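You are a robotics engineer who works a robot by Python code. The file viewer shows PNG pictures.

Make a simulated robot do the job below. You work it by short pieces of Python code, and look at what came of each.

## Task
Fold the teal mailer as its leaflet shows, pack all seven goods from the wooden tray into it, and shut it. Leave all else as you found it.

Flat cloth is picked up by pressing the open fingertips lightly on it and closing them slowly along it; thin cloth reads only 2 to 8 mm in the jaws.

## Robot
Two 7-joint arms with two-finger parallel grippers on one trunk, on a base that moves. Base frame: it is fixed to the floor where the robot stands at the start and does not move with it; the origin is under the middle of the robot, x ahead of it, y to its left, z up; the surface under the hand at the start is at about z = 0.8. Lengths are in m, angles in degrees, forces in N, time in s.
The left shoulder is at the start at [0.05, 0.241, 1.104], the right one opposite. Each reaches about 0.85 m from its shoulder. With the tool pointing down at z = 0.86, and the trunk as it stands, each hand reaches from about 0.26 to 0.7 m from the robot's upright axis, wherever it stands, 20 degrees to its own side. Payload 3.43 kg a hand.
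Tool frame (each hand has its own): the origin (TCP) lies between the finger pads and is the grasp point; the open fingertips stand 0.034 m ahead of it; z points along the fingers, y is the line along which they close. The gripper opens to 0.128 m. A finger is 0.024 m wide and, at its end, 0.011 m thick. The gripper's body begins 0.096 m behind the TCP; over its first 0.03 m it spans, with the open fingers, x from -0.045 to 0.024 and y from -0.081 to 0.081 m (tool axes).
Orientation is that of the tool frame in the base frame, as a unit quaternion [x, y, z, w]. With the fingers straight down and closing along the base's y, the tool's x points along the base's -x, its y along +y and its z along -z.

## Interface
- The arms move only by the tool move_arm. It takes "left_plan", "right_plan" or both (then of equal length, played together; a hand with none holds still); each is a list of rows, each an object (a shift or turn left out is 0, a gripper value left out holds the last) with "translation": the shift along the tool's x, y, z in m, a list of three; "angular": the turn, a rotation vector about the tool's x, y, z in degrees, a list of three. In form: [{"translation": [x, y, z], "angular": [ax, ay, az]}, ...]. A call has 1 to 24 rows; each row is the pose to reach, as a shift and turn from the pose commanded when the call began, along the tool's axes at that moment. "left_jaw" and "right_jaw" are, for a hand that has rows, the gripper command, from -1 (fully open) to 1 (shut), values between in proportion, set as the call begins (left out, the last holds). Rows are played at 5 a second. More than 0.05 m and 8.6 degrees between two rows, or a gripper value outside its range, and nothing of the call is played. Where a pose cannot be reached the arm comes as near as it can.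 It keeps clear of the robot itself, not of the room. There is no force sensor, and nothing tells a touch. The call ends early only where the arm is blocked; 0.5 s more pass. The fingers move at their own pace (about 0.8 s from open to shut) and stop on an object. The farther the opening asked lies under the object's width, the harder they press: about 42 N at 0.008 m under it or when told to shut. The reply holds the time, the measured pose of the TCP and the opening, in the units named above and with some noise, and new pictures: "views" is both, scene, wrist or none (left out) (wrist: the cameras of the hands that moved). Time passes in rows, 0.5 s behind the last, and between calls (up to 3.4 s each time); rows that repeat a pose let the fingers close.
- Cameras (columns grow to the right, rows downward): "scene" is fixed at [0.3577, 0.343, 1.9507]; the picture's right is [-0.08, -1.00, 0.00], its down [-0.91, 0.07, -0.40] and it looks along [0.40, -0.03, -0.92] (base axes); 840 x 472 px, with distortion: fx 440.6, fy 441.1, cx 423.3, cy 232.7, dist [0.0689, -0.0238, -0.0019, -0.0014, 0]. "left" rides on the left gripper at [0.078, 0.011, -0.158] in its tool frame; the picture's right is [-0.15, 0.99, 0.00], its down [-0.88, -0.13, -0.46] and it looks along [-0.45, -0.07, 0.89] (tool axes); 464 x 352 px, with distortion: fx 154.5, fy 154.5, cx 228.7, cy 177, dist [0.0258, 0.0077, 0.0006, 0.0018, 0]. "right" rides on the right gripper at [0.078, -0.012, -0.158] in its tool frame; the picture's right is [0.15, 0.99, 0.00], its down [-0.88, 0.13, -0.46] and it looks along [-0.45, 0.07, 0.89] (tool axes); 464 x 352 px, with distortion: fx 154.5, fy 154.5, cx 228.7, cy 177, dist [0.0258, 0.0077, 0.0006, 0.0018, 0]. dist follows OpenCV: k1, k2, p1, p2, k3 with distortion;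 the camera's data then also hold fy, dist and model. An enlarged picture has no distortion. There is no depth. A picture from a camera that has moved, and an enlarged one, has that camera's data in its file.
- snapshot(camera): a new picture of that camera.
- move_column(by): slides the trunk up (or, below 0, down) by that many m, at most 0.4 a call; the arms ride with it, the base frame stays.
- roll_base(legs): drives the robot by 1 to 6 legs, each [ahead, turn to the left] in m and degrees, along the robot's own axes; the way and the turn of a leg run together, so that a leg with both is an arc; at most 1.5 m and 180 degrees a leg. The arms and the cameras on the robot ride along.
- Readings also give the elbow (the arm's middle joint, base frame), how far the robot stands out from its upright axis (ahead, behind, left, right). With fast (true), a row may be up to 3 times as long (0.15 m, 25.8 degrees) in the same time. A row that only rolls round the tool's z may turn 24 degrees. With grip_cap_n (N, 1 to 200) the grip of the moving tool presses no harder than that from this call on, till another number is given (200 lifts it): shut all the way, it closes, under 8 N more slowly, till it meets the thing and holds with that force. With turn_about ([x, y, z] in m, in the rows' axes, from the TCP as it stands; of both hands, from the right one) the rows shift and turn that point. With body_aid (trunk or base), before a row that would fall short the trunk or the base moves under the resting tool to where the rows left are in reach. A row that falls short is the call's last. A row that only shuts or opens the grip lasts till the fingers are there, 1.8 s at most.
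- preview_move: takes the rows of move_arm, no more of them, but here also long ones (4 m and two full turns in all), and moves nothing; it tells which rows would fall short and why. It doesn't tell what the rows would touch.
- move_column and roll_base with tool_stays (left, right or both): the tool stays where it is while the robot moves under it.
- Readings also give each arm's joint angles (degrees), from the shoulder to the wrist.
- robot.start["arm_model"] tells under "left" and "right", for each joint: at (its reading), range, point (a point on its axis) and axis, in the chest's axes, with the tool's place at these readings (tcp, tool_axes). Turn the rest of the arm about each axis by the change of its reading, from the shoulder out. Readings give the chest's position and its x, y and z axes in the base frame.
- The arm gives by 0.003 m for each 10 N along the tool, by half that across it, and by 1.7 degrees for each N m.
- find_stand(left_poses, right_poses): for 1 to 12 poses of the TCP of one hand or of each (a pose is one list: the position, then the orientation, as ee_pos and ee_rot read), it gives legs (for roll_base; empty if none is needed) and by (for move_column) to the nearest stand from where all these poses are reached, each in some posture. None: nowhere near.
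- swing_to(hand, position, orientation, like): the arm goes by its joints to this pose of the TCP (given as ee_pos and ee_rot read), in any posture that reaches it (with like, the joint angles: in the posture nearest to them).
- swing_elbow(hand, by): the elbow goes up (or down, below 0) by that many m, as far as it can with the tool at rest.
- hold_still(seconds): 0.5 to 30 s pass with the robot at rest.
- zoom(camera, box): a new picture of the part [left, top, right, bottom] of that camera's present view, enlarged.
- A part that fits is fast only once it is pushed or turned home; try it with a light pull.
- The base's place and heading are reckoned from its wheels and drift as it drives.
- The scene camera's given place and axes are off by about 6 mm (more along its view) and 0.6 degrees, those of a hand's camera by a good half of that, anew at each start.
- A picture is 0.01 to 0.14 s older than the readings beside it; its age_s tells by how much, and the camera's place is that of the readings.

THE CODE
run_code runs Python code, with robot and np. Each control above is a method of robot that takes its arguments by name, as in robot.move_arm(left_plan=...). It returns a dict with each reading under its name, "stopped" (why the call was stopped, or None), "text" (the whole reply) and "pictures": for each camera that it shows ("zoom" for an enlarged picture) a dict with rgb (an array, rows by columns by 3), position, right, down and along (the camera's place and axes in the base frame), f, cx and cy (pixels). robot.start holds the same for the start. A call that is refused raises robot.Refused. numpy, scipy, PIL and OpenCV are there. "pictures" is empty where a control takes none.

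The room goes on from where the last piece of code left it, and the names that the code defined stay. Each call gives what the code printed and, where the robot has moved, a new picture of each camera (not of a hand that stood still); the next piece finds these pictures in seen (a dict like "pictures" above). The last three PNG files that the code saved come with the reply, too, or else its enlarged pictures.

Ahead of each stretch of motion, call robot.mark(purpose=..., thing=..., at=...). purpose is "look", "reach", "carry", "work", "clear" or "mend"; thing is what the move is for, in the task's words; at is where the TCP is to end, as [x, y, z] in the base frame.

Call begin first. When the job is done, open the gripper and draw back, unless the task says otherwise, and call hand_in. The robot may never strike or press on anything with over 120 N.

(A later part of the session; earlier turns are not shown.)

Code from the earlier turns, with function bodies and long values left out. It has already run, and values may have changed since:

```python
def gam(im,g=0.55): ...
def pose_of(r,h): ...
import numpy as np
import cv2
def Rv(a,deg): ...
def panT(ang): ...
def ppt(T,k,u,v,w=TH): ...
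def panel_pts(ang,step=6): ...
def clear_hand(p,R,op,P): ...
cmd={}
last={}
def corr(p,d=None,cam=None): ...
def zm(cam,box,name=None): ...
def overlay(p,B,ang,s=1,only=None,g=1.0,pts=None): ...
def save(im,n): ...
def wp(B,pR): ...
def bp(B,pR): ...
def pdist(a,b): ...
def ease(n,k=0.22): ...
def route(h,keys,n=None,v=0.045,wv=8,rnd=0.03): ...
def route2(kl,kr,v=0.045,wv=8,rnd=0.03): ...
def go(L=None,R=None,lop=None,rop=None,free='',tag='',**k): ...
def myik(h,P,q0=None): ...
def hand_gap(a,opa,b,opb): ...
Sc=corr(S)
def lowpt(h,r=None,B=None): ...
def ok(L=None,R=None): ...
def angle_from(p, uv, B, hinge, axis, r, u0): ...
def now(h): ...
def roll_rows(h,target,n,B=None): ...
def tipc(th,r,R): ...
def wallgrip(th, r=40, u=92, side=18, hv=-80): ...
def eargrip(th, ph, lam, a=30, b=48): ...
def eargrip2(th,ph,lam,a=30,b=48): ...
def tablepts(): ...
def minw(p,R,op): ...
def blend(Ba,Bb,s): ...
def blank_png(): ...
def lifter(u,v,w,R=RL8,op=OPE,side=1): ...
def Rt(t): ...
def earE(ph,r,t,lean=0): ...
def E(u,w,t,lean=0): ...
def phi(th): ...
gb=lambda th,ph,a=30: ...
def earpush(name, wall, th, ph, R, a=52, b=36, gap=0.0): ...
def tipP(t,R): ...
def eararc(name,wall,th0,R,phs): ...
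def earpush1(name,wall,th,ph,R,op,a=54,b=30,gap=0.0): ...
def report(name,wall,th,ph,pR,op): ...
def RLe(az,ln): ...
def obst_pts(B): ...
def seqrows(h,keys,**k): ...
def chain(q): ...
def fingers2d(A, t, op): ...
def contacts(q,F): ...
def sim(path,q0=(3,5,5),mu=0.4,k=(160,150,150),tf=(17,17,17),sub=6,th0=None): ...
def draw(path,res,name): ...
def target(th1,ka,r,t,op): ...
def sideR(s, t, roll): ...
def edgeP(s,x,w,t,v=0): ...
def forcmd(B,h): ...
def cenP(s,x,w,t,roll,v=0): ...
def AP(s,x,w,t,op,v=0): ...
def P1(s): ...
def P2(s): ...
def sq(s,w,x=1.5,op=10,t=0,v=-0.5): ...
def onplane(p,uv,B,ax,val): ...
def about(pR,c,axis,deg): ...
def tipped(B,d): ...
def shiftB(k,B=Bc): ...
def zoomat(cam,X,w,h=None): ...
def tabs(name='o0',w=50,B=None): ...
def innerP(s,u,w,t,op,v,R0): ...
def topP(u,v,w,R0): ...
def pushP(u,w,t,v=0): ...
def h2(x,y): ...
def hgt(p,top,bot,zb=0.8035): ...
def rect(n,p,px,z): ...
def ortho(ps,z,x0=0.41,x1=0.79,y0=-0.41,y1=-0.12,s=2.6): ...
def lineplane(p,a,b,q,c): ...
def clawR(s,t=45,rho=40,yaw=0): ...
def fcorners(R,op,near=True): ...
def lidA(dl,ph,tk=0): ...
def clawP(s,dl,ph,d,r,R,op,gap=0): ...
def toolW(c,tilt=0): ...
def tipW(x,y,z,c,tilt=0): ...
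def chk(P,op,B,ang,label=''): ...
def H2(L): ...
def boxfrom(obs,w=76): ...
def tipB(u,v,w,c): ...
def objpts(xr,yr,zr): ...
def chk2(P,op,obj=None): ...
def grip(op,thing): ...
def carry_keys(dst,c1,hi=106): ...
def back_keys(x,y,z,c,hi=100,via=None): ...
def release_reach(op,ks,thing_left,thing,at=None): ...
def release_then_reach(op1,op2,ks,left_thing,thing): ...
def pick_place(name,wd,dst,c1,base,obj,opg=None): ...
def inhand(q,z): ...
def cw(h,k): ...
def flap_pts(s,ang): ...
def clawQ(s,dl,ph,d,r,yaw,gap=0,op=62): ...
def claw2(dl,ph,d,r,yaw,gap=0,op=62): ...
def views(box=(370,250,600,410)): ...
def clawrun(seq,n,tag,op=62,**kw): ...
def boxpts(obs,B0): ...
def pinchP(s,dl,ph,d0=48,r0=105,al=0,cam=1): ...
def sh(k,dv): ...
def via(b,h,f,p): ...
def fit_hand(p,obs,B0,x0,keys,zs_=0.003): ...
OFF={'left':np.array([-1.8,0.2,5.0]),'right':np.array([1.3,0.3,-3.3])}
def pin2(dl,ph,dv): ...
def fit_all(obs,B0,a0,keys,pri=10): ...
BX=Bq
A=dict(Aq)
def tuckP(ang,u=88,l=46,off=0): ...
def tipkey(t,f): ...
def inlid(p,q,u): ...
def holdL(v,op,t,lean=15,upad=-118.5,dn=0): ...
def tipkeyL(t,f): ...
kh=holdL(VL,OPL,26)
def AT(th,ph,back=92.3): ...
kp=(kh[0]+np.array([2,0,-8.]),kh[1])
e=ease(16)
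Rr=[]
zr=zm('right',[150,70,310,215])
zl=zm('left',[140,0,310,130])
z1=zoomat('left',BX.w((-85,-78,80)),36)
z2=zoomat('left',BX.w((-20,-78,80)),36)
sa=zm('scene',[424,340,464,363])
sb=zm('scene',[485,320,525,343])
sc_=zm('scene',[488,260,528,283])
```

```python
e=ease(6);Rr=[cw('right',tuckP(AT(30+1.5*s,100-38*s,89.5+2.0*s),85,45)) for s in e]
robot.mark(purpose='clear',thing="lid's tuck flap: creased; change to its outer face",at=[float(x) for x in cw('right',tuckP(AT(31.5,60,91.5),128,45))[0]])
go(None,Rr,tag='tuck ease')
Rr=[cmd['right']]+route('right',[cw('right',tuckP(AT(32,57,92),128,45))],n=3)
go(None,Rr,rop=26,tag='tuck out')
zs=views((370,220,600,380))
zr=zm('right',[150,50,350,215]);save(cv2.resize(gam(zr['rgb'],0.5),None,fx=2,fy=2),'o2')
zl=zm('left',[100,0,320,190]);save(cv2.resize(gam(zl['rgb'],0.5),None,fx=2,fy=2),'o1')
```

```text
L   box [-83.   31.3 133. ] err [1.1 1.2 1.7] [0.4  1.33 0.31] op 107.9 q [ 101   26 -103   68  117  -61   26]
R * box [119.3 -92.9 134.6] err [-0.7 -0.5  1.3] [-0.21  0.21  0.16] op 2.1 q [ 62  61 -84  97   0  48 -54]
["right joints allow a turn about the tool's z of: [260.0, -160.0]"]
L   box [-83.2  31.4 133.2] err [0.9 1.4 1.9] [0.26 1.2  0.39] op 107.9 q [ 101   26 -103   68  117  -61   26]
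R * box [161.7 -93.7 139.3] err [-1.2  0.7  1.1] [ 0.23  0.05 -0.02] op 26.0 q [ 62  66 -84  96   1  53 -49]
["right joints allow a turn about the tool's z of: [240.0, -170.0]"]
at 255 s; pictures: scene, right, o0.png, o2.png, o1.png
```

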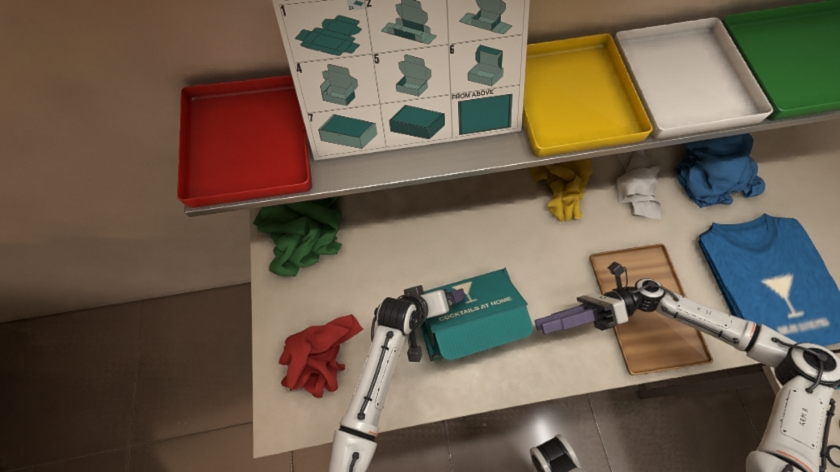

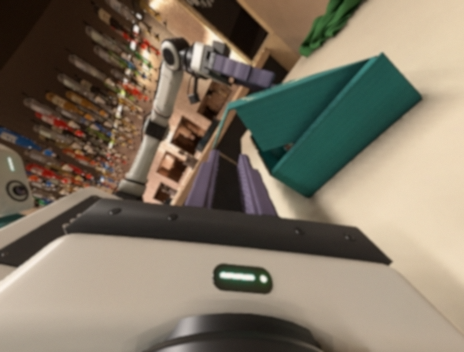

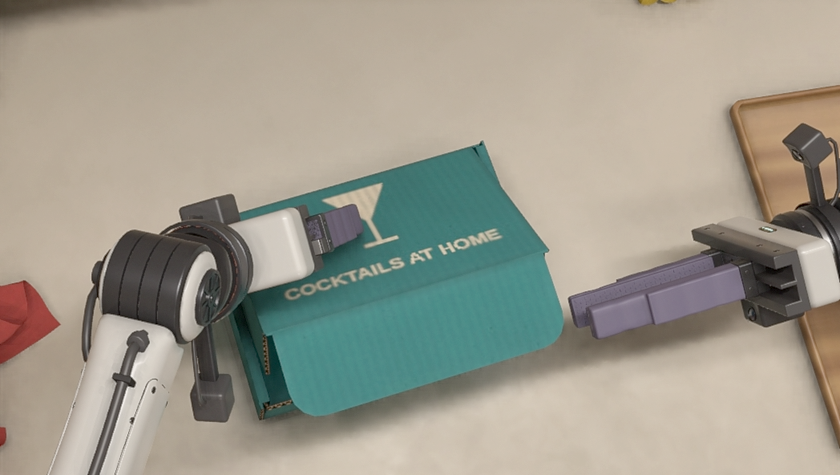

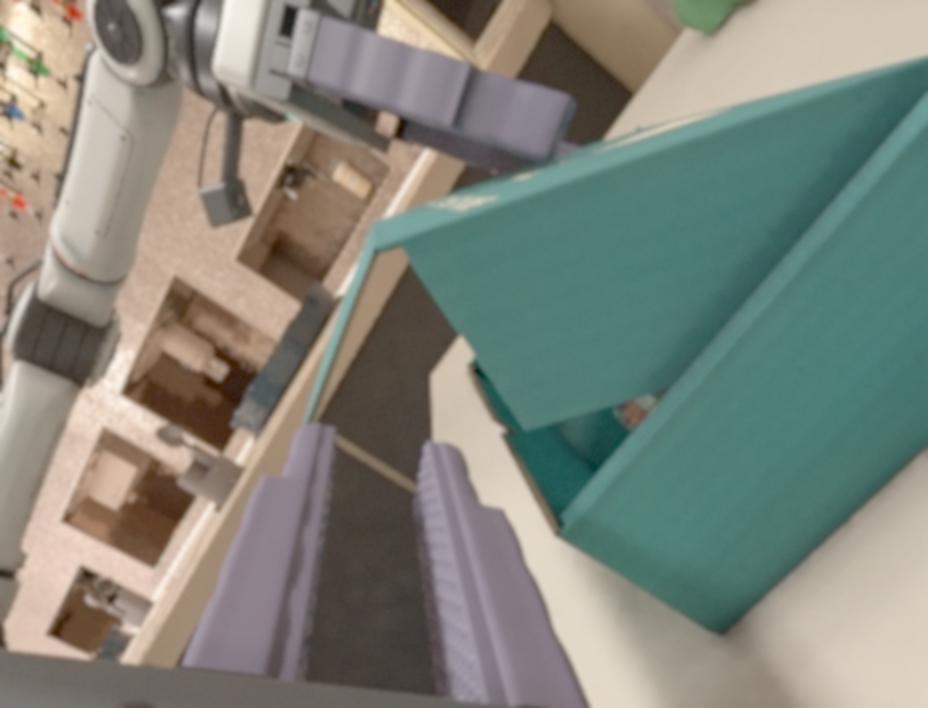

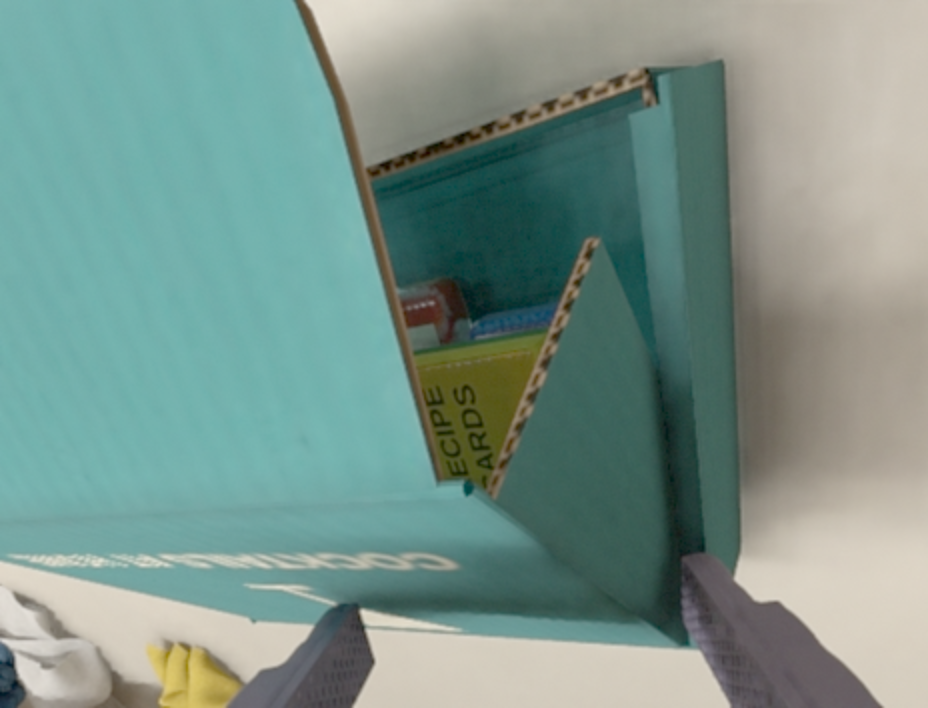

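```python
obs=[(zs,(483,141),None,(124.5,80.3,75.7)),(zs,(549,250),'lid',(112.7,306.5,0)),(zs,(263,335),'lid',(-112.7,306.5,0)),
(zl,h2(468,485),'lid',(-112.7,306.5,1)),(zl,h2(592,240),'dustL',(-175.7,276.7,1.5)),(zl,h2(722,60),None,(-125.5,-80,0.5)),(zl,h2(668,76),None,(-125,-80.3,75.7)),(zl,h2(630,115),None,(-115.6,-76.2,76)),
(zs,(325,415),'tuck',(-84,372.5,0)),(zs,(543,347),'tuck',(84,372.5,0)),(zl,h2(336,100),'tuck',(-105.6,354,1))]
Bq,Aq=fit_all(obs,BX,AT(39,50),['back','lid','tuck'])
print(np.round(BX.b(Bq.w((0,0,0))),1),'theta',180-Aq['back']-Aq['lid'])
save(overlay(corr(zr),Bq,Aq,s=2,g=0.5),'o2');save(overlay(corr(zs),Bq,Aq,g=0.7),'o0');blank_png()
T=panT(Aq)
for n,q,k,P in (('crease',(378,236),'lid',(110,306.5,1.5)),('dust corner',(526,430),'dustR',(175.7,276.7,0)),('wall',(562,535),None,(125.5,-80.3,75.7)),('foot',(724,635),None,(125.5,-80,0.3))):
    X=ppt(T,k,*P) if k else np.array(P);print(n,np.round(onplane(corr(zr),h2(*q),Bq,0,X[0])-X,1))
print('cmd-now',np.round((cmd['right'][0]-now('right')[0])@Bq.R*1000,1))
```

```text
Box(0.6031,0.2025,12.56,0.8000,0.9970) {'back': 93.6, 'lid': 46.6, 'tuck': 55.7} [ 0.8 -0.5  0.5 -0.7  1.5 -0.4  0.   1.5  0.9  0.4  2.6 -0.3 -0.1 -0.2 -1.3  0.6  2.1 -1.3 -1.5  0.3  0.3 -2.   0.1 -0.2  0.6]
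[ 0.3 -1.2  0. ] theta 39.77136651391782
crease [0.  1.5 0. ]
dust corner [ 0.  -1.1 -1. ]
wall [-0.   0.1  0.1]
foot [-0.   1.3  3.1]
cmd-now [1.4 0.5 0.9]
at 255 s; pictures: o2.png, o0.png, none.png
```

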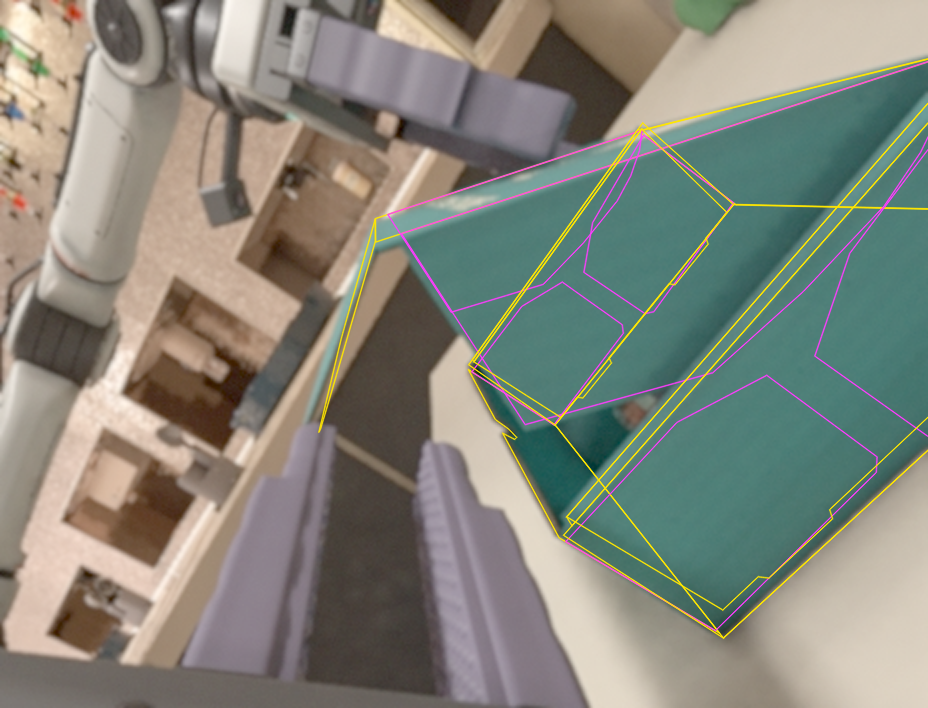

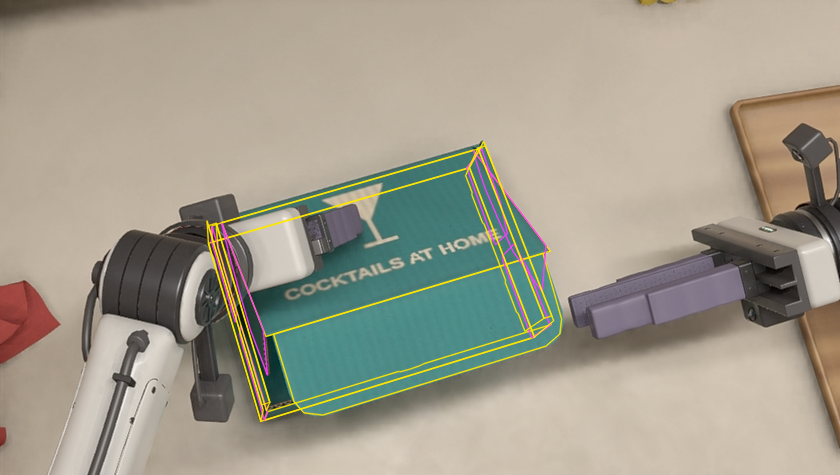

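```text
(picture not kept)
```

```python
from scipy.optimize import brentq
BX=Bq;A={**Aq,'dustL':88,'dustR':88};BK=92.8;OPR=58
def Rpsi(ps):
    ps=np.radians(ps);x=np.array([0,np.sin(ps),np.cos(ps)]);z=np.array([-1.,0,0]);return np.stack([x,np.cross(z,x),z],1),np.array([0,-np.cos(ps),np.sin(ps)]),x
def clawT(th,ph,b=42,u=15,gap=1.5,up=0,op=OPR,info=False):
    T=panT(AT(th,ph,BK));c=ppt(T,'tuck',u,306.5+b,0);o=ppt(T,'lid',u,306.5,0);n=-T['lid'][0][:,2]
    ps=brentq(lambda q:(c-Rpsi(q)[1]*op-o)@n-gap,th-ph+1,th+5);R,f,x=Rpsi(ps)
    if info: print(th,ph,'psi %.1f a %.1f'%(ps,-(c-f*op-o)@T['lid'][0][:,1]),'tip',np.round(ppt(T,'tuck',0,372.5,0)[1:],1),'upper',np.round((c-f*op)[1:],1))
    return tipP(c-f*op/2+x*(12+up),R)
seq=[(39.3,52),(37,66),(34.5,82),(32,96),(30,106),(24,107),(18,106)]
for th,ph in seq:
    k=clawT(th,ph,info=True);pp=panel_pts(AT(th,ph,BK),3);print('   ',{n:clear_hand(k[0],k[1],OPR,pp[n]) for n in ('lid','tuck','front','stripR','dustR')},minw(*k,OPR),hand_gap(wp(BX,k),OPR,pose_of(last,'left'),108))
OFF['right']=np.array([1.0,1.0,0.0])
e0=clawT(39.5,52,u=128,up=11);e1=clawT(39.5,52,u=15,up=9);e2=clawT(39.3,52)
Rr=route('right',[cw('right',e0),cw('right',e1),cw('right',e2)],v=0.03,wv=8.4,rnd=0.012)
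chk(Rr,OPR,BX,AT(39.7,52,BK),'R');print(ok(None,Rr),len(Rr))
```

```text
39.3 52 psi 2.0 a 19.1 tip [-106.8  158.7] upper [-25.5 162. ]
    {'lid': (3.1, 'f+0'), 'tuck': (1.5, 'f-0'), 'front': (59.2, 'mot'), 'stripR': (55.3, 'mot'), 'dustR': (3.0, 'f+1')} 125.2 (46.0, 'f+0')
37 66 psi -7.6 a 22.8 tip [-104.4  136.2] upper [-25.9 155.6]
    {'lid': (3.2, 'f+1'), 'tuck': (1.5, 'f-0'), 'front': (45.0, 'mot'), 'stripR': (43.0, 'mot'), 'dustR': (3.0, 'f+1')} 109.1 (47.1, 'f+0')
34.5 82 psi -15.4 a 30.0 tip [-95.5 113.8] upper [-23.4 147. ]
    {'lid': (3.0, 'f+1'), 'tuck': (1.5, 'f-0'), 'front': (34.2, 'mot'), 'stripR': (29.9, 'mot'), 'dustR': (3.3, 'f+1')} 90.7 (45.1, 'f+0')
32 96 psi -18.8 a 39.6 tip [-83.8  97.2] upper [-18.3 137.5]
    {'lid': (3.0, 'f+0'), 'tuck': (1.5, 'f-0'), 'front': (31.6, 'mot'), 'stripR': (22.9, 'mot'), 'dustR': (3.2, 'f+1')} 77.3 (40.3, 'f+0')
30 106 psi -19.0 a 48.2 tip [-73.7  87.6] upper [-13.  129.8]
    {'lid': (3.0, 'f+0'), 'tuck': (1.5, 'f-0'), 'front': (29.6, 'body'), 'stripR': (21.1, 'mot'), 'dustR': (3.3, 'f+1')} 69.4 (35.5, 'f+0')
24 107 psi -24.7 a 49.1 tip [-73.1  71.7] upper [-17.5 119.8]
    {'lid': (3.1, 'f+0'), 'tuck': (1.5, 'f-0'), 'front': (15.2, 'f-1'), 'stripR': (16.4, 'f-1'), 'dustR': (3.1, 'f+1')} 53.2 (38.4, 'f+0')
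18 106 psi -31.0 a 48.2 tip [-73.1  56.1] upper [-22.5 110. ]
    {'lid': (3.0, 'f+0'), 'tuck': (1.5, 'f-0'), 'front': (0.2, 'f-1'), 'stripR': (2.6, 'f-1'), 'dustR': (3.3, 'f+1')} 37.4 (44.1, 'f+0')
R [(14.8, 'f+0'), (14.3, 'f+0'), (14.4, 'f+0'), (14.5, 'f+0'), (14.8, 'f+0'), (15.3, 'f+0'), (15.8, 'f+0'), (15.8, 'f+0'), (14.2, 'f+0'), (10.9, 'f-0'), (10.4, 'f-1'), (10.0, 'f-1'), (8.6, 'f-1'), (0.4, 'f-0')]
True 14
at 255 s; pictures: scene
```

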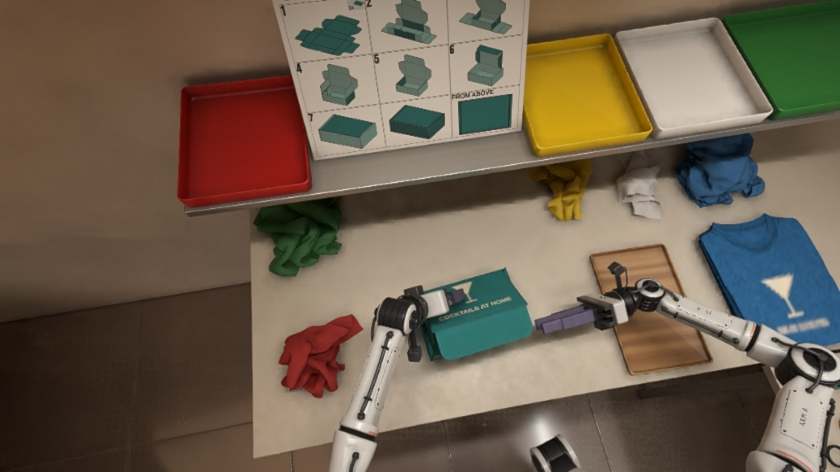

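```python
robot.mark(purpose='reach',thing="lid's tuck flap, from outside",at=[float(x) for x in cw('right',e2)[0]])
Rr=route('right',[cw('right',e0),cw('right',e1)],v=0.03,wv=8.4,rnd=0.012)
go(None,Rr,rop=OPR,tag='claw in')
robot.mark(purpose='work',thing="lid's tuck flap: fold in",at=[float(x) for x in cw('right',clawT(30,106))[0]])
Rr=route('right',[cw('right',clawT(*s)) for s in seq[:5]],n=9,rnd=0.004)
if ok(None,Rr): go(None,Rr,tag='claw fold')
zs=views((370,220,600,380))
zr=zm('right',[150,70,350,215]);save(cv2.resize(gam(zr['rgb'],0.5),None,fx=2,fy=2),'o2')
zl=zm('left',[100,0,310,130]);save(cv2.resize(gam(zl['rgb'],0.5),None,fx=2,fy=2),'o1')
```

```text
L   box [-83.3  32.9 133.2] err [0.9 1.5 1.9] [0.27 1.2  0.39] op 107.9 q [ 101   26 -103   69  117  -61   26]
R * box [ 48.3 -52.9 185.6] err [-1.7 -0.6  1.1] [-0.2  -0.03  0.01] op 58.0 q [ 63  48 -74  92 -13  42 -94]
["right joints allow a turn about the tool's z of: [310.0, -110.0]"]
L   box [-83.2  32.7 133.1] err [1.1 1.2 1.8] [0.43 1.34 0.2 ] op 107.9 q [ 101   26 -103   69  116  -61   25]
R * box [ 49.2 -47.5 131.7] err [-0.8 -4.1 -0. ] [-0.39 -0.1   0.11] op 58.2 q [  54   44  -69   85  -18   46 -118]
["right joints allow a turn about the tool's z of: [330.0, -80.0]"]
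at 260 s; pictures: scene, right, o0.png, o2.png, o1.png
```

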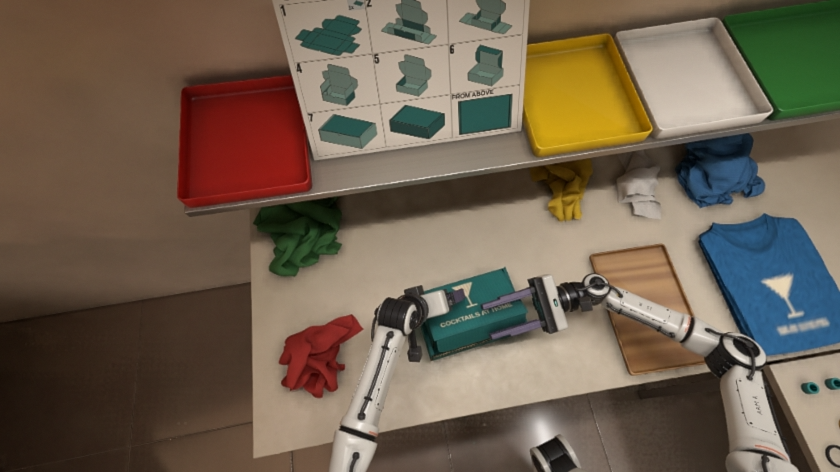

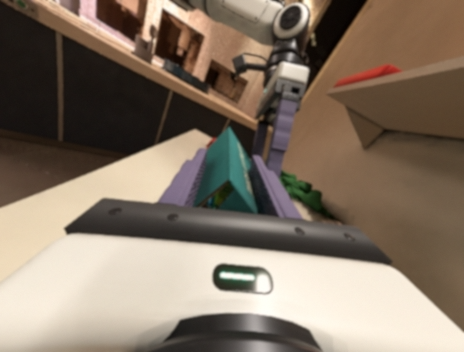

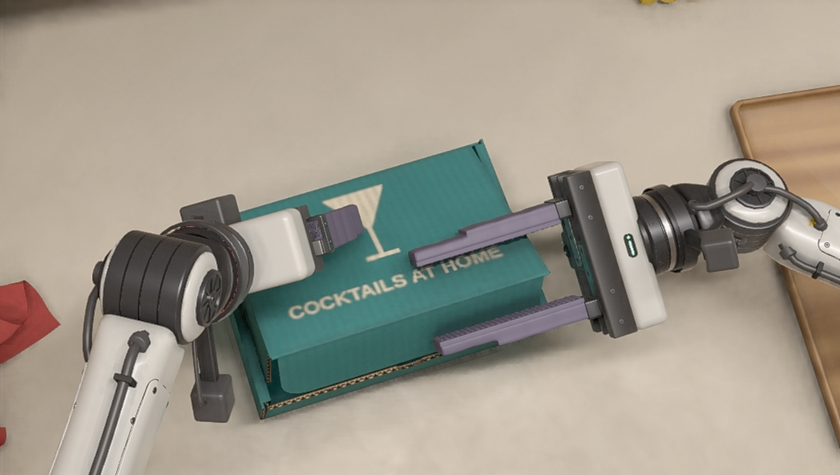

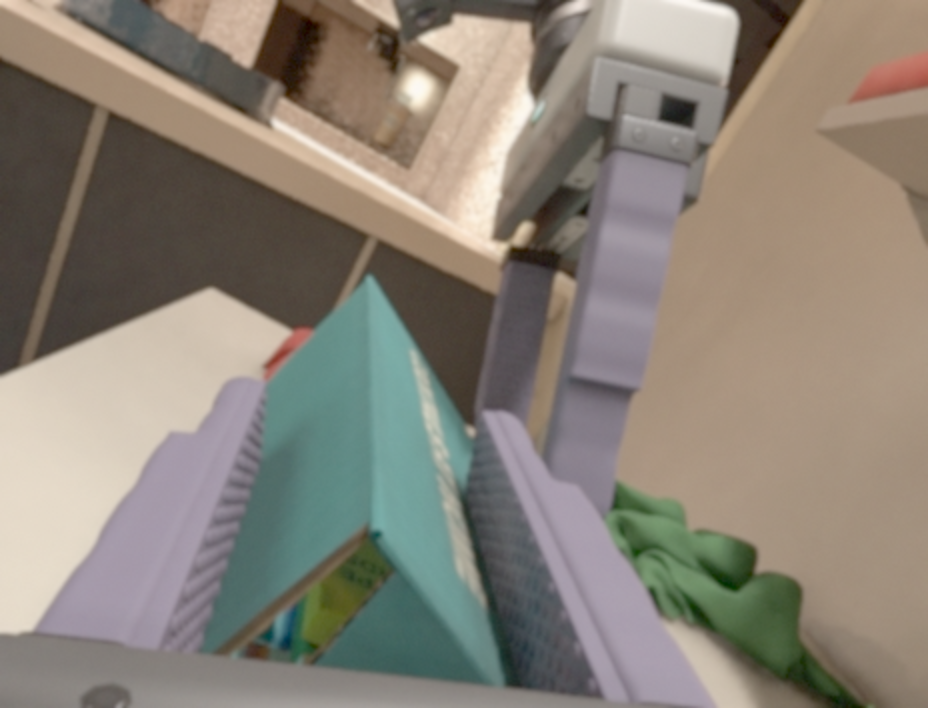

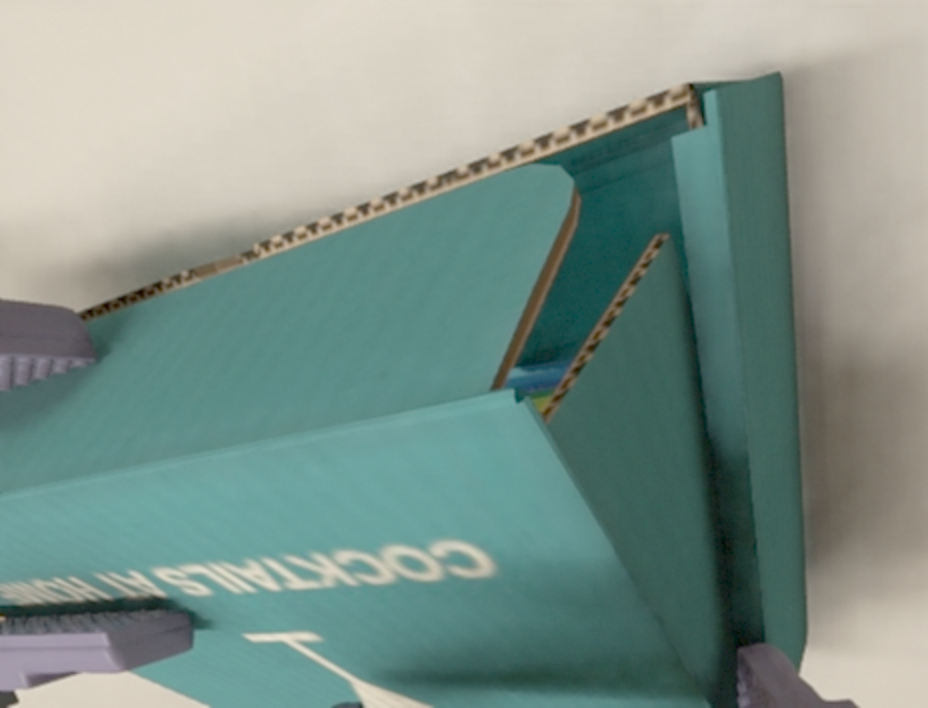

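```python
OFF['right']=np.array([1.0,6.0,0.0])
Rr=[cw('right',clawT(*s)) for s in ((29.5,104.5),(28.5,106),(27.5,106.5))]
robot.mark(purpose='work',thing="lid's tuck flap: behind the front wall",at=[float(x) for x in cw('right',clawT(20,106))[0]])
go(None,Rr,tag='claw more')
zl=zm('left',[100,0,310,130]);save(cv2.resize(gam(zl['rgb'],0.5),None,fx=2,fy=2),'o1')
sb=zm('scene',[420,310,540,378]);save(gam(sb['rgb'],0.6),'o0');blank_png()
```

```text
L   box [-83.1  32.7 133.1] err [1.2 1.3 1.8] [ 0.47  1.26 -0.04] op 107.9 q [ 101   26 -103   69  117  -61   25]
R * box [ 48.6 -44.6 125.9] err [-1.4 -4.2 -0.4] [-0.25 -0.11  0.21] op 58.1 q [  54   44  -68   83  -18   47 -121]
["right joints allow a turn about the tool's z of: [340.0, -70.0]"]
at 262 s; pictures: scene, right, o1.png, o0.png, none.png
```

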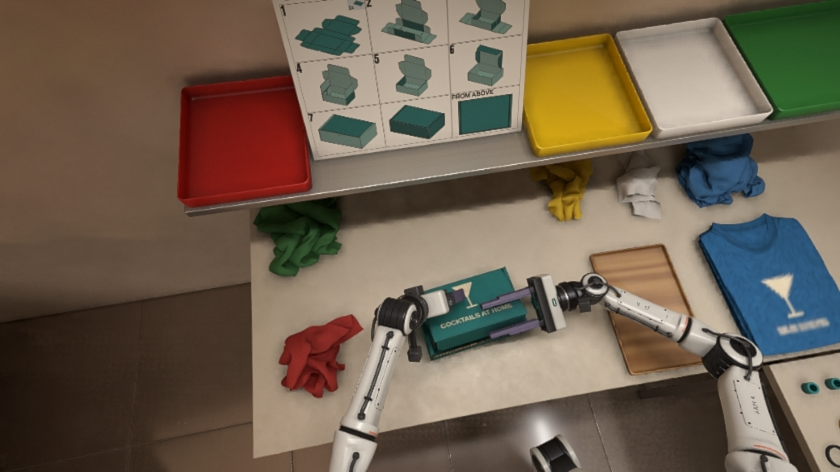

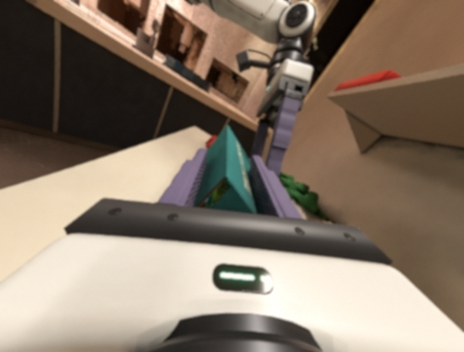

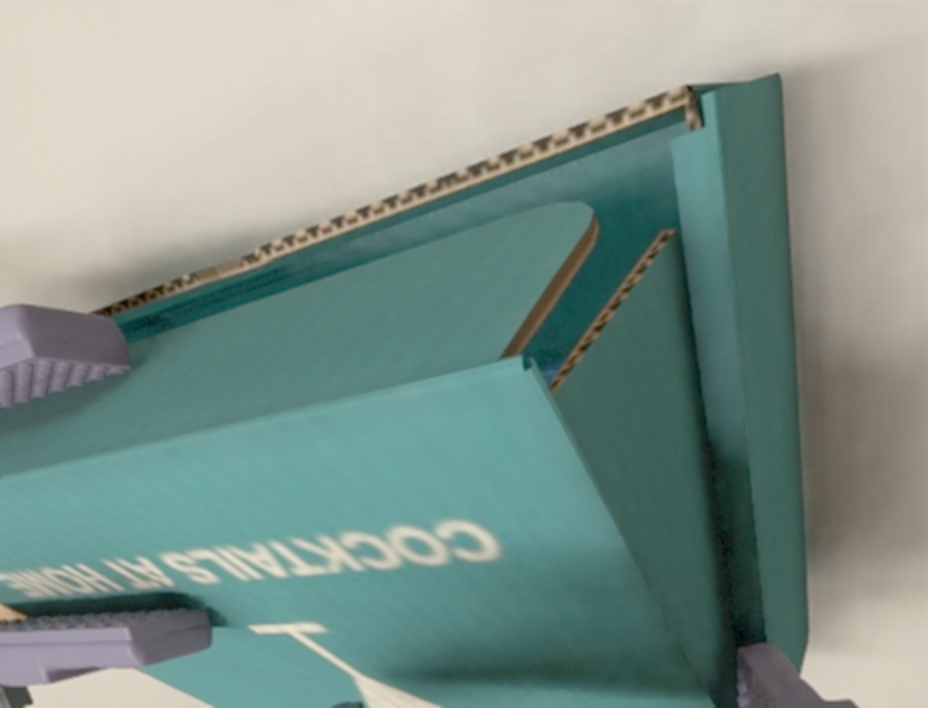

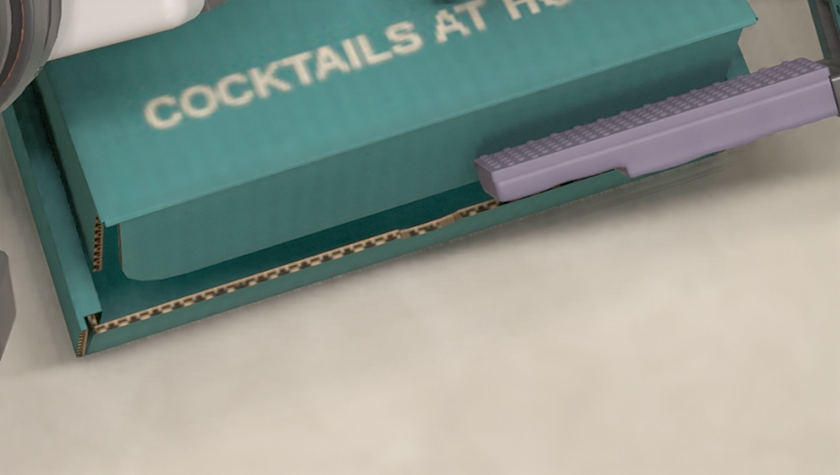

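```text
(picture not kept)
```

```python
def lidpress(th,ps,a,tilt=0,u=15,dv=2,dw=0):
    T=panT(AT(th,95,BK));c=ppt(T,'lid',u,306.5-a,0);n=-T['lid'][0][:,2];R,f,x=Rpsi(ps);R=Rv((0,-1,0),tilt)@R
    sg=np.sign(R[1,1]);C=np.array([[-12,sg*OPR/2,34.],[-12,sg*(OPR/2+11),34.]])@R.T;p=c-C[0]-n*min(0,(C[1]-C[0])@n)
    return wp(BX,(p+np.array([1,dv,dw]),R))
K=[]
for (th,ph),dv in (((24,107),5.5),((20.7,106),4.5)):
    OFF['right']=np.array([1.0,dv,-0.5]);K.append(cw('right',clawT(th,ph)))
K+=[lidpress(17,-19,47,0,dv=4,dw=0),lidpress(12,-9,46,2,dv=3,dw=-1),lidpress(6,0,46,5,dv=2,dw=-2),lidpress(1,6,46,7,dv=2,dw=-3),lidpress(-1.6,8,46,8,dv=2,dw=-3.5)]
Rr=route('right',K,n=13,rnd=0.003)
pp=panel_pts(AT(0,90,BK),3)
for r in Rr:
    b=bp(BX,r);sg=np.sign(b[1][1,1]);up=b[0]+b[1]@np.array([-12,sg*29,34]);lo=b[0]+b[1]@np.array([-12,-sg*29,34])
    print(np.round(up,1),np.round(lo,1),{n:clear_hand(*b,OPR,pp[n]) for n in ('front','stripR')},minw(*b,OPR),hand_gap(r,OPR,pose_of(last,'left'),108)[0])
print(ok(None,Rr),np.round(myik('right',Rr)[-1]),last['right_elbow'])
```

```text
[ 16.  -10.2 123. ] [ 16.  -63.7 100.5] {'front': (21.0, 'f-1'), 'stripR': (19.7, 'f-1')} 58.4 33.3
[ 16.  -12.7 118.4] [ 16.  -65.1  93.6] {'front': (13.3, 'f-1'), 'stripR': (12.5, 'f-1')} 51.2 35.2
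[ 16.  -16.7 113.8] [ 16.  -68.2  87. ] {'front': (5.9, 'f-1'), 'stripR': (7.2, 'f-1')} 44.5 38.8
[ 16.  -18.5 110.5] [ 16.  -71.7  87.4] {'front': (8.3, 'f-1'), 'stripR': (9.9, 'f-1')} 45.3 40.8
[ 16.  -20.5 107.2] [ 16.  -75.2  88.1] {'front': (11.2, 'f-1'), 'stripR': (12.4, 'f-1')} 46.6 43.0
[ 16.  -22.3 103.4] [ 16.1 -78.2  88.3] {'front': (12.9, 'f-0'), 'stripR': (15.0, 'f-1')} 50.4 44.8
[ 16.  -24.   99.4] [ 16.2 -80.9  88.2] {'front': (13.9, 'f-0'), 'stripR': (17.0, 'f-1')} 54.4 45.9
[ 15.9 -25.6  94.8] [ 16.2 -83.1  87.6] {'front': (13.9, 'f-0'), 'stripR': (18.9, 'f-1')} 57.6 46.3
[ 16.  -26.9  89.6] [ 16.1 -84.8  86.4] {'front': (12.9, 'f-0'), 'stripR': (20.6, 'f-1')} 59.4 46.8
[ 16.  -28.   84.2] [ 15.9 -86.   85. ] {'front': (11.8, 'f-0'), 'stripR': (18.5, 'f+1')} 60.2 48.1
[ 16.  -28.5  78.7] [ 15.5 -86.3  83. ] {'front': (10.1, 'f-0'), 'stripR': (14.1, 'f+1')} 57.4 49.9
[ 16.  -28.8  74.4] [ 15.1 -86.4  81.1] {'front': (8.4, 'f-0'), 'stripR': (10.8, 'f+1')} 55.3 51.9
[ 16.  -28.8  71.5] [ 14.9 -86.3  79.5] {'front': (6.9, 'f-0'), 'stripR': (8.8, 'f+1')} 53.9 53.4
True [ 41.  40. -50.  87. -47.  50. -74.   0.   0.] [0.4429, -0.3222, 0.9714]
at 262 s; pictures: scene
```

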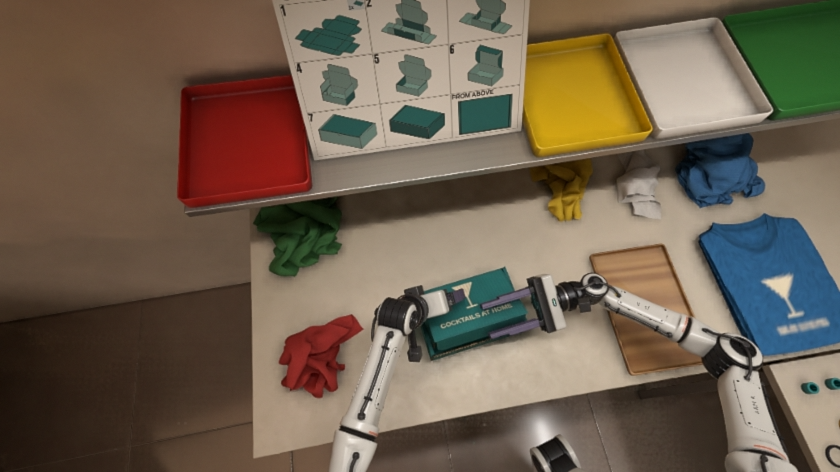

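```python
robot.mark(purpose='work',thing='lid: shut it',at=[float(x) for x in Rr[-1][0]])
go(None,Rr,tag='shut')
print(np.round(lowpt('right'),1),last['right_elbow'])
zs=views((390,245,570,375))
zl=zm('left',[100,0,320,190]);save(cv2.resize(gam(zl['rgb'],0.5),None,fx=2,fy=2),'o1')
zr=zm('right',[130,70,350,215]);save(cv2.resize(gam(zr['rgb'],0.5),None,fx=2,fy=2),'o2')
```

```text
L   box [-83.1  32.7 133.1] err [1.2 1.3 1.8] [ 0.47  1.26 -0.04] op 107.9 q [ 101   26 -103   68  117  -61   25]
R * box [ 46.5 -56.4  94.1] err [-1.  -0.6  2. ] [0.11 0.16 0.4 ] op 57.8 q [ 61  46 -81  87 -17  42 -92]
["right joints allow a turn about the tool's z of: [310.0, -100.0]"]
[[ 10.7 -83.7 105.2]
 [ 14.  -87.   81.6]
 [ 11.4 -26.3  97.3]
 [ 14.7 -29.6  73.7]] [0.4545, -0.3233, 0.9974]
at 264 s; pictures: scene, right, o0.png, o1.png, o2.png
```

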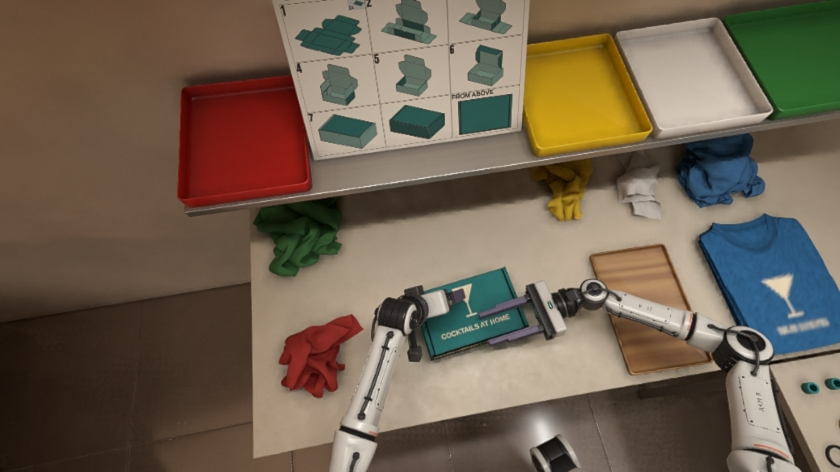

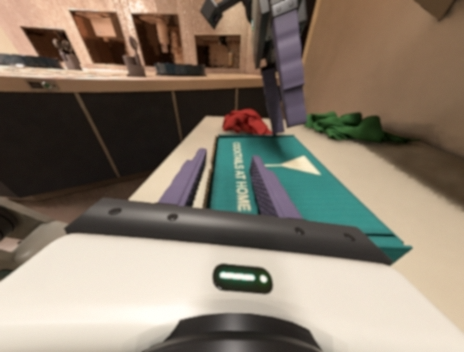

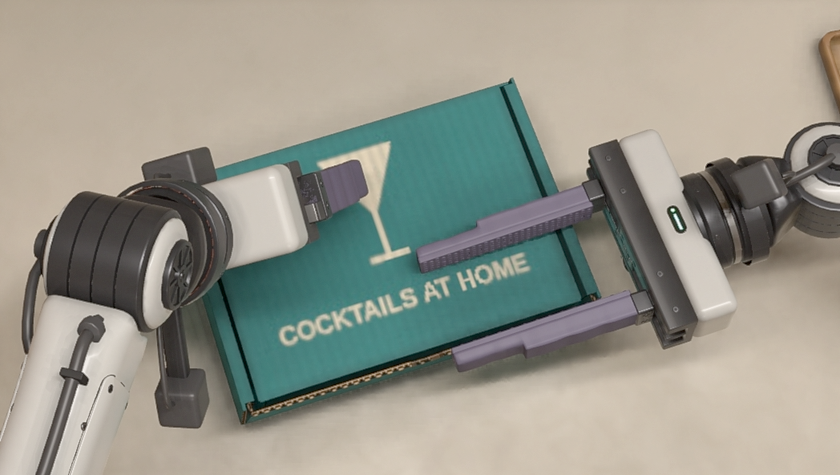

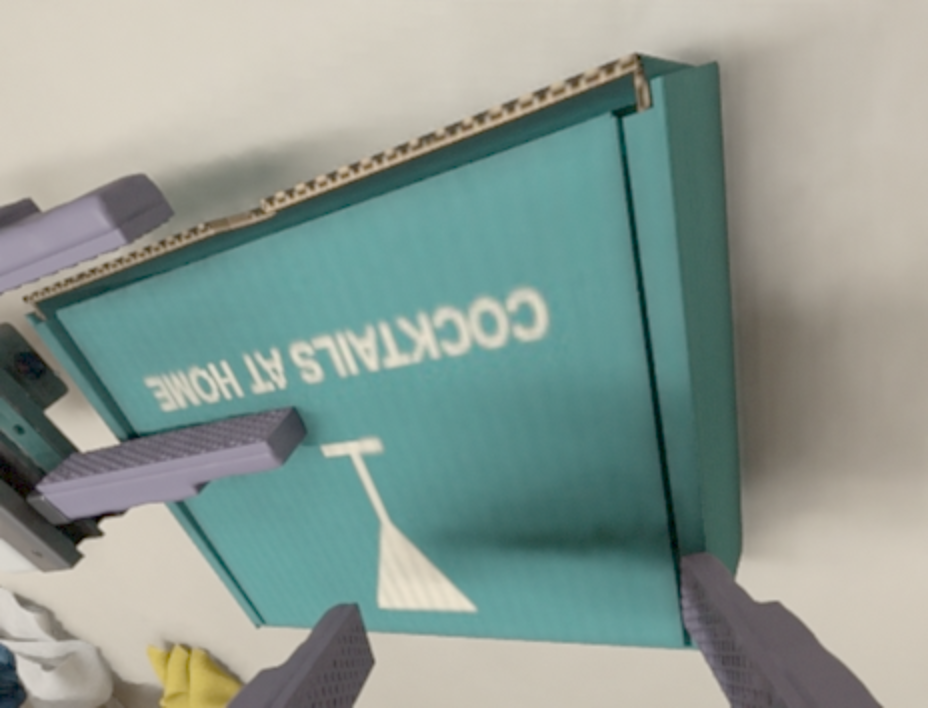

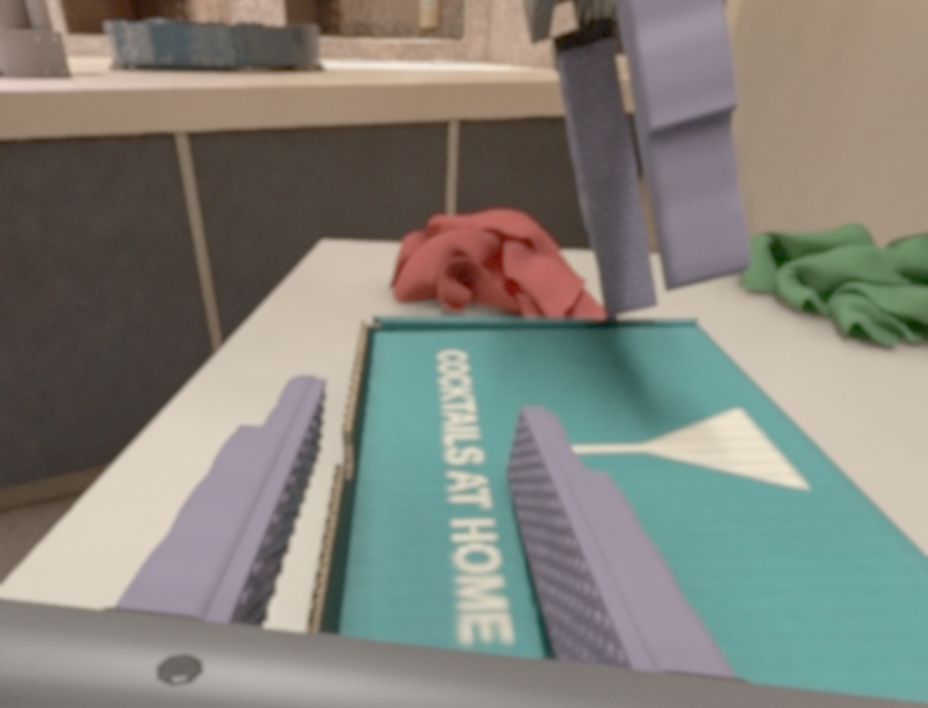

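```python
p,R=cmd['right']
Rr=[(p+BX.R@np.array([dx,0,dz])/1000,R) for dx,dz in ((0,3),(0,7),(1,13),(3,21),(6,28))]
robot.mark(purpose='clear',thing='lid of the mailer',at=[float(x) for x in Rr[-1][0]])
go(None,Rr,tag='unpress')
zs=views((390,245,570,375))
zl=zm('left',[100,0,320,190]);save(cv2.resize(gam(zl['rgb'],0.5),None,fx=2,fy=2),'o1')
zr=zm('right',[180,125,310,205]);save(cv2.resize(gam(zr['rgb'],0.5),None,fx=2,fy=2),'o2')
```

```text
L   box [-83.   32.8 133.1] err [1.2 1.4 1.8] [ 0.36  1.27 -0.06] op 107.8 q [ 101   26 -103   68  117  -61   26]
R * box [ 52.2 -55.6 119.4] err [-1.2  0.3 -0.8] [-0.04 -0.17  0.41] op 57.8 q [ 66  48 -83  90 -16  41 -89]
["right joints allow a turn about the tool's z of: [300.0, -110.0]"]
at 266 s; pictures: scene, right, o0.png, o1.png, o2.png
```

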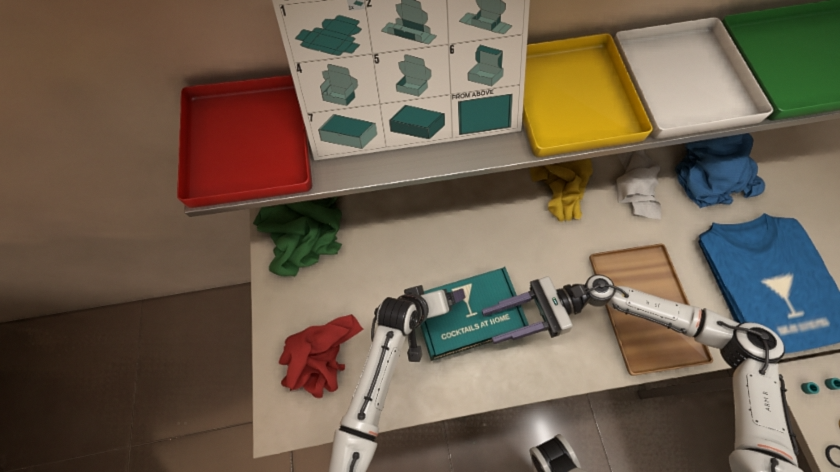

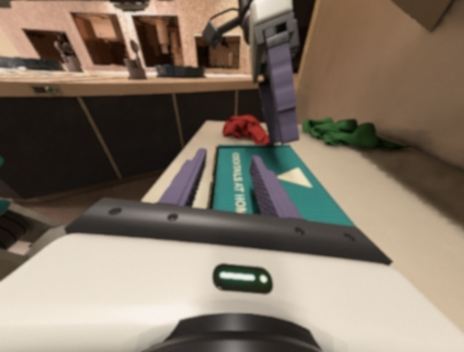

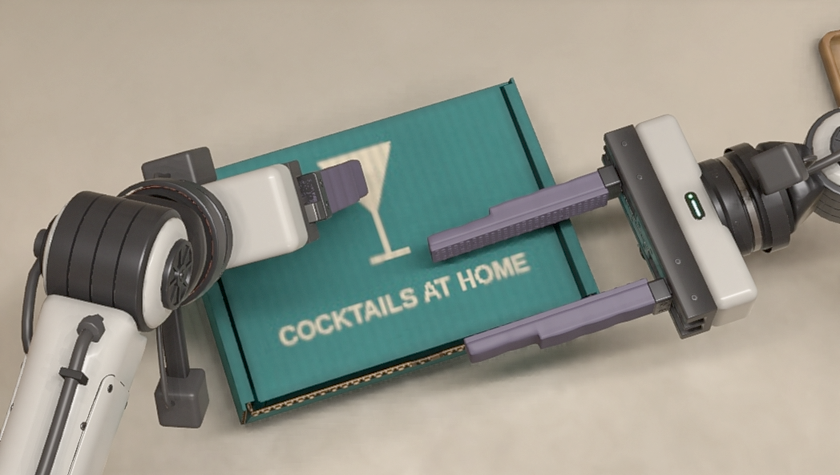

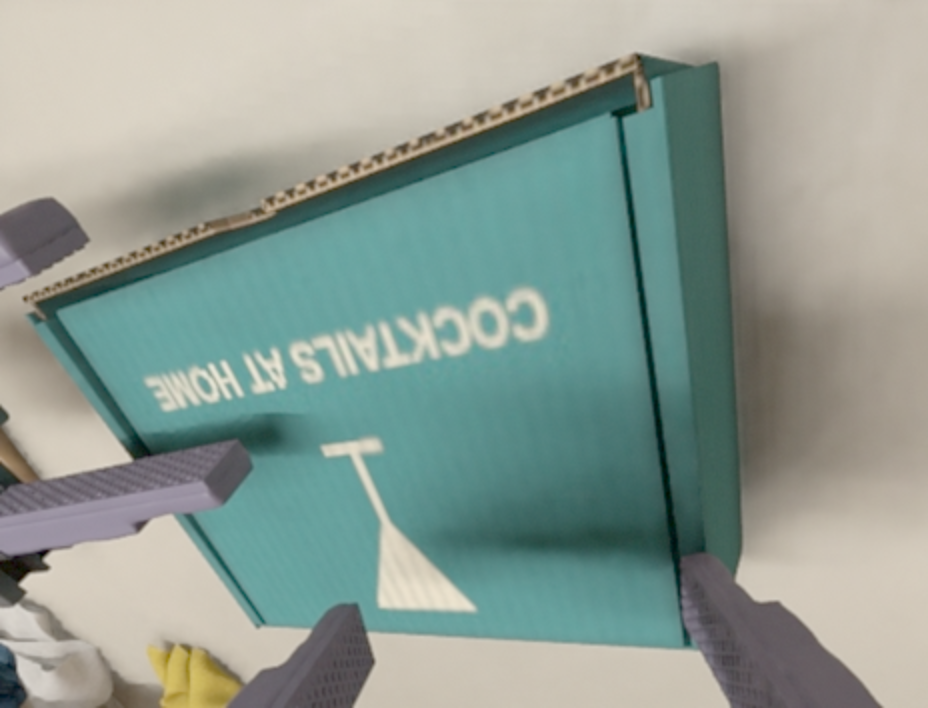

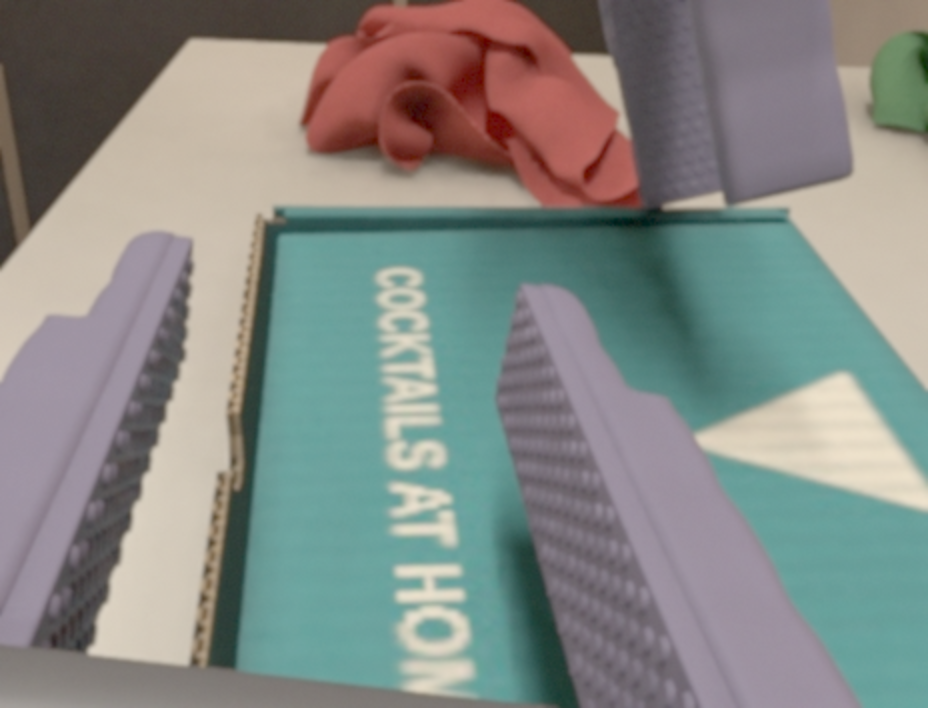

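```python
pl,Rl=cmd['left'];pr,Rr_=cmd['right']
kl=[(pl+np.array([0,0,0.035]),Rl),(pl+BX.R@np.array([-0.07,-0.09,0.12]),Rl)]
Rend=BX.R@Rv((0,-1,0),22)@BX.R.T@Rr_
kr=[(pr+BX.R@np.array([0.03,0,0.04]),Rr_),(pr+BX.R@np.array([0.14,-0.05,0.12]),Rend)]
Ll,Rr=route2(kl,kr,v=0.035,rnd=0.025);print(len(Ll))
Afin=AT(-2,88,BK);chk(Rr,128,BX,Afin,'R');print([minw(*bp(BX,x),128) for x in Rr],[hand_gap(a,108,b,128)[0] for a,b in zip(Ll,Rr)])
robot.mark(purpose='clear',thing='the shut mailer',at=[float(x) for x in Rr[-1][0]])
if ok(Ll,Rr): go(Ll,Rr,rop=128,grip_cap_n=200,tag='retreat')
zs=views((400,255,560,370))
zl=zoomat('left',BX.w((0,0,60)),170);save(cv2.resize(gam(zl['rgb'],0.55),None,fx=2,fy=2),'o1')
zr=zoomat('right',BX.w((40,0,60)),170);save(cv2.resize(gam(zr['rgb'],0.55),None,fx=2,fy=2),'o2')
```

```text
7
R [(33.1, 'f+0'), (57.3, 'f+0'), (75.9, 'f+0'), (90.2, 'f+0'), (106.8, 'f+0'), (127.6, 'f+0'), (139.4, 'f+0')]
[94.4, 118.6, 147.8, 164.4, 180.9, 196.4, 204.1] [40.9, 65.3, 104.2, 145.4, 186.8, 225.3, 244.6]
L * box [-154.1  -59.   252.6] err [ 0.4 -0.2  0.9] [-0.11  0.71  0.12] op 108.0 q [ 116   45 -100   88  121  -73   30]
R * box [ 194.2 -105.5  241.2] err [0.3 0.5 0.7] [-0.1  -0.11  0.18] op 127.8 q [ 95  73 -87 106 -37  60 -52]
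["left joints allow a turn about the tool's z of: [200.0, -160.0]", "right joints allow a turn about the tool's z of: [240.0, -120.0]"]
at 268 s; pictures: scene, right, left, o0.png, o1.png, o2.png
```

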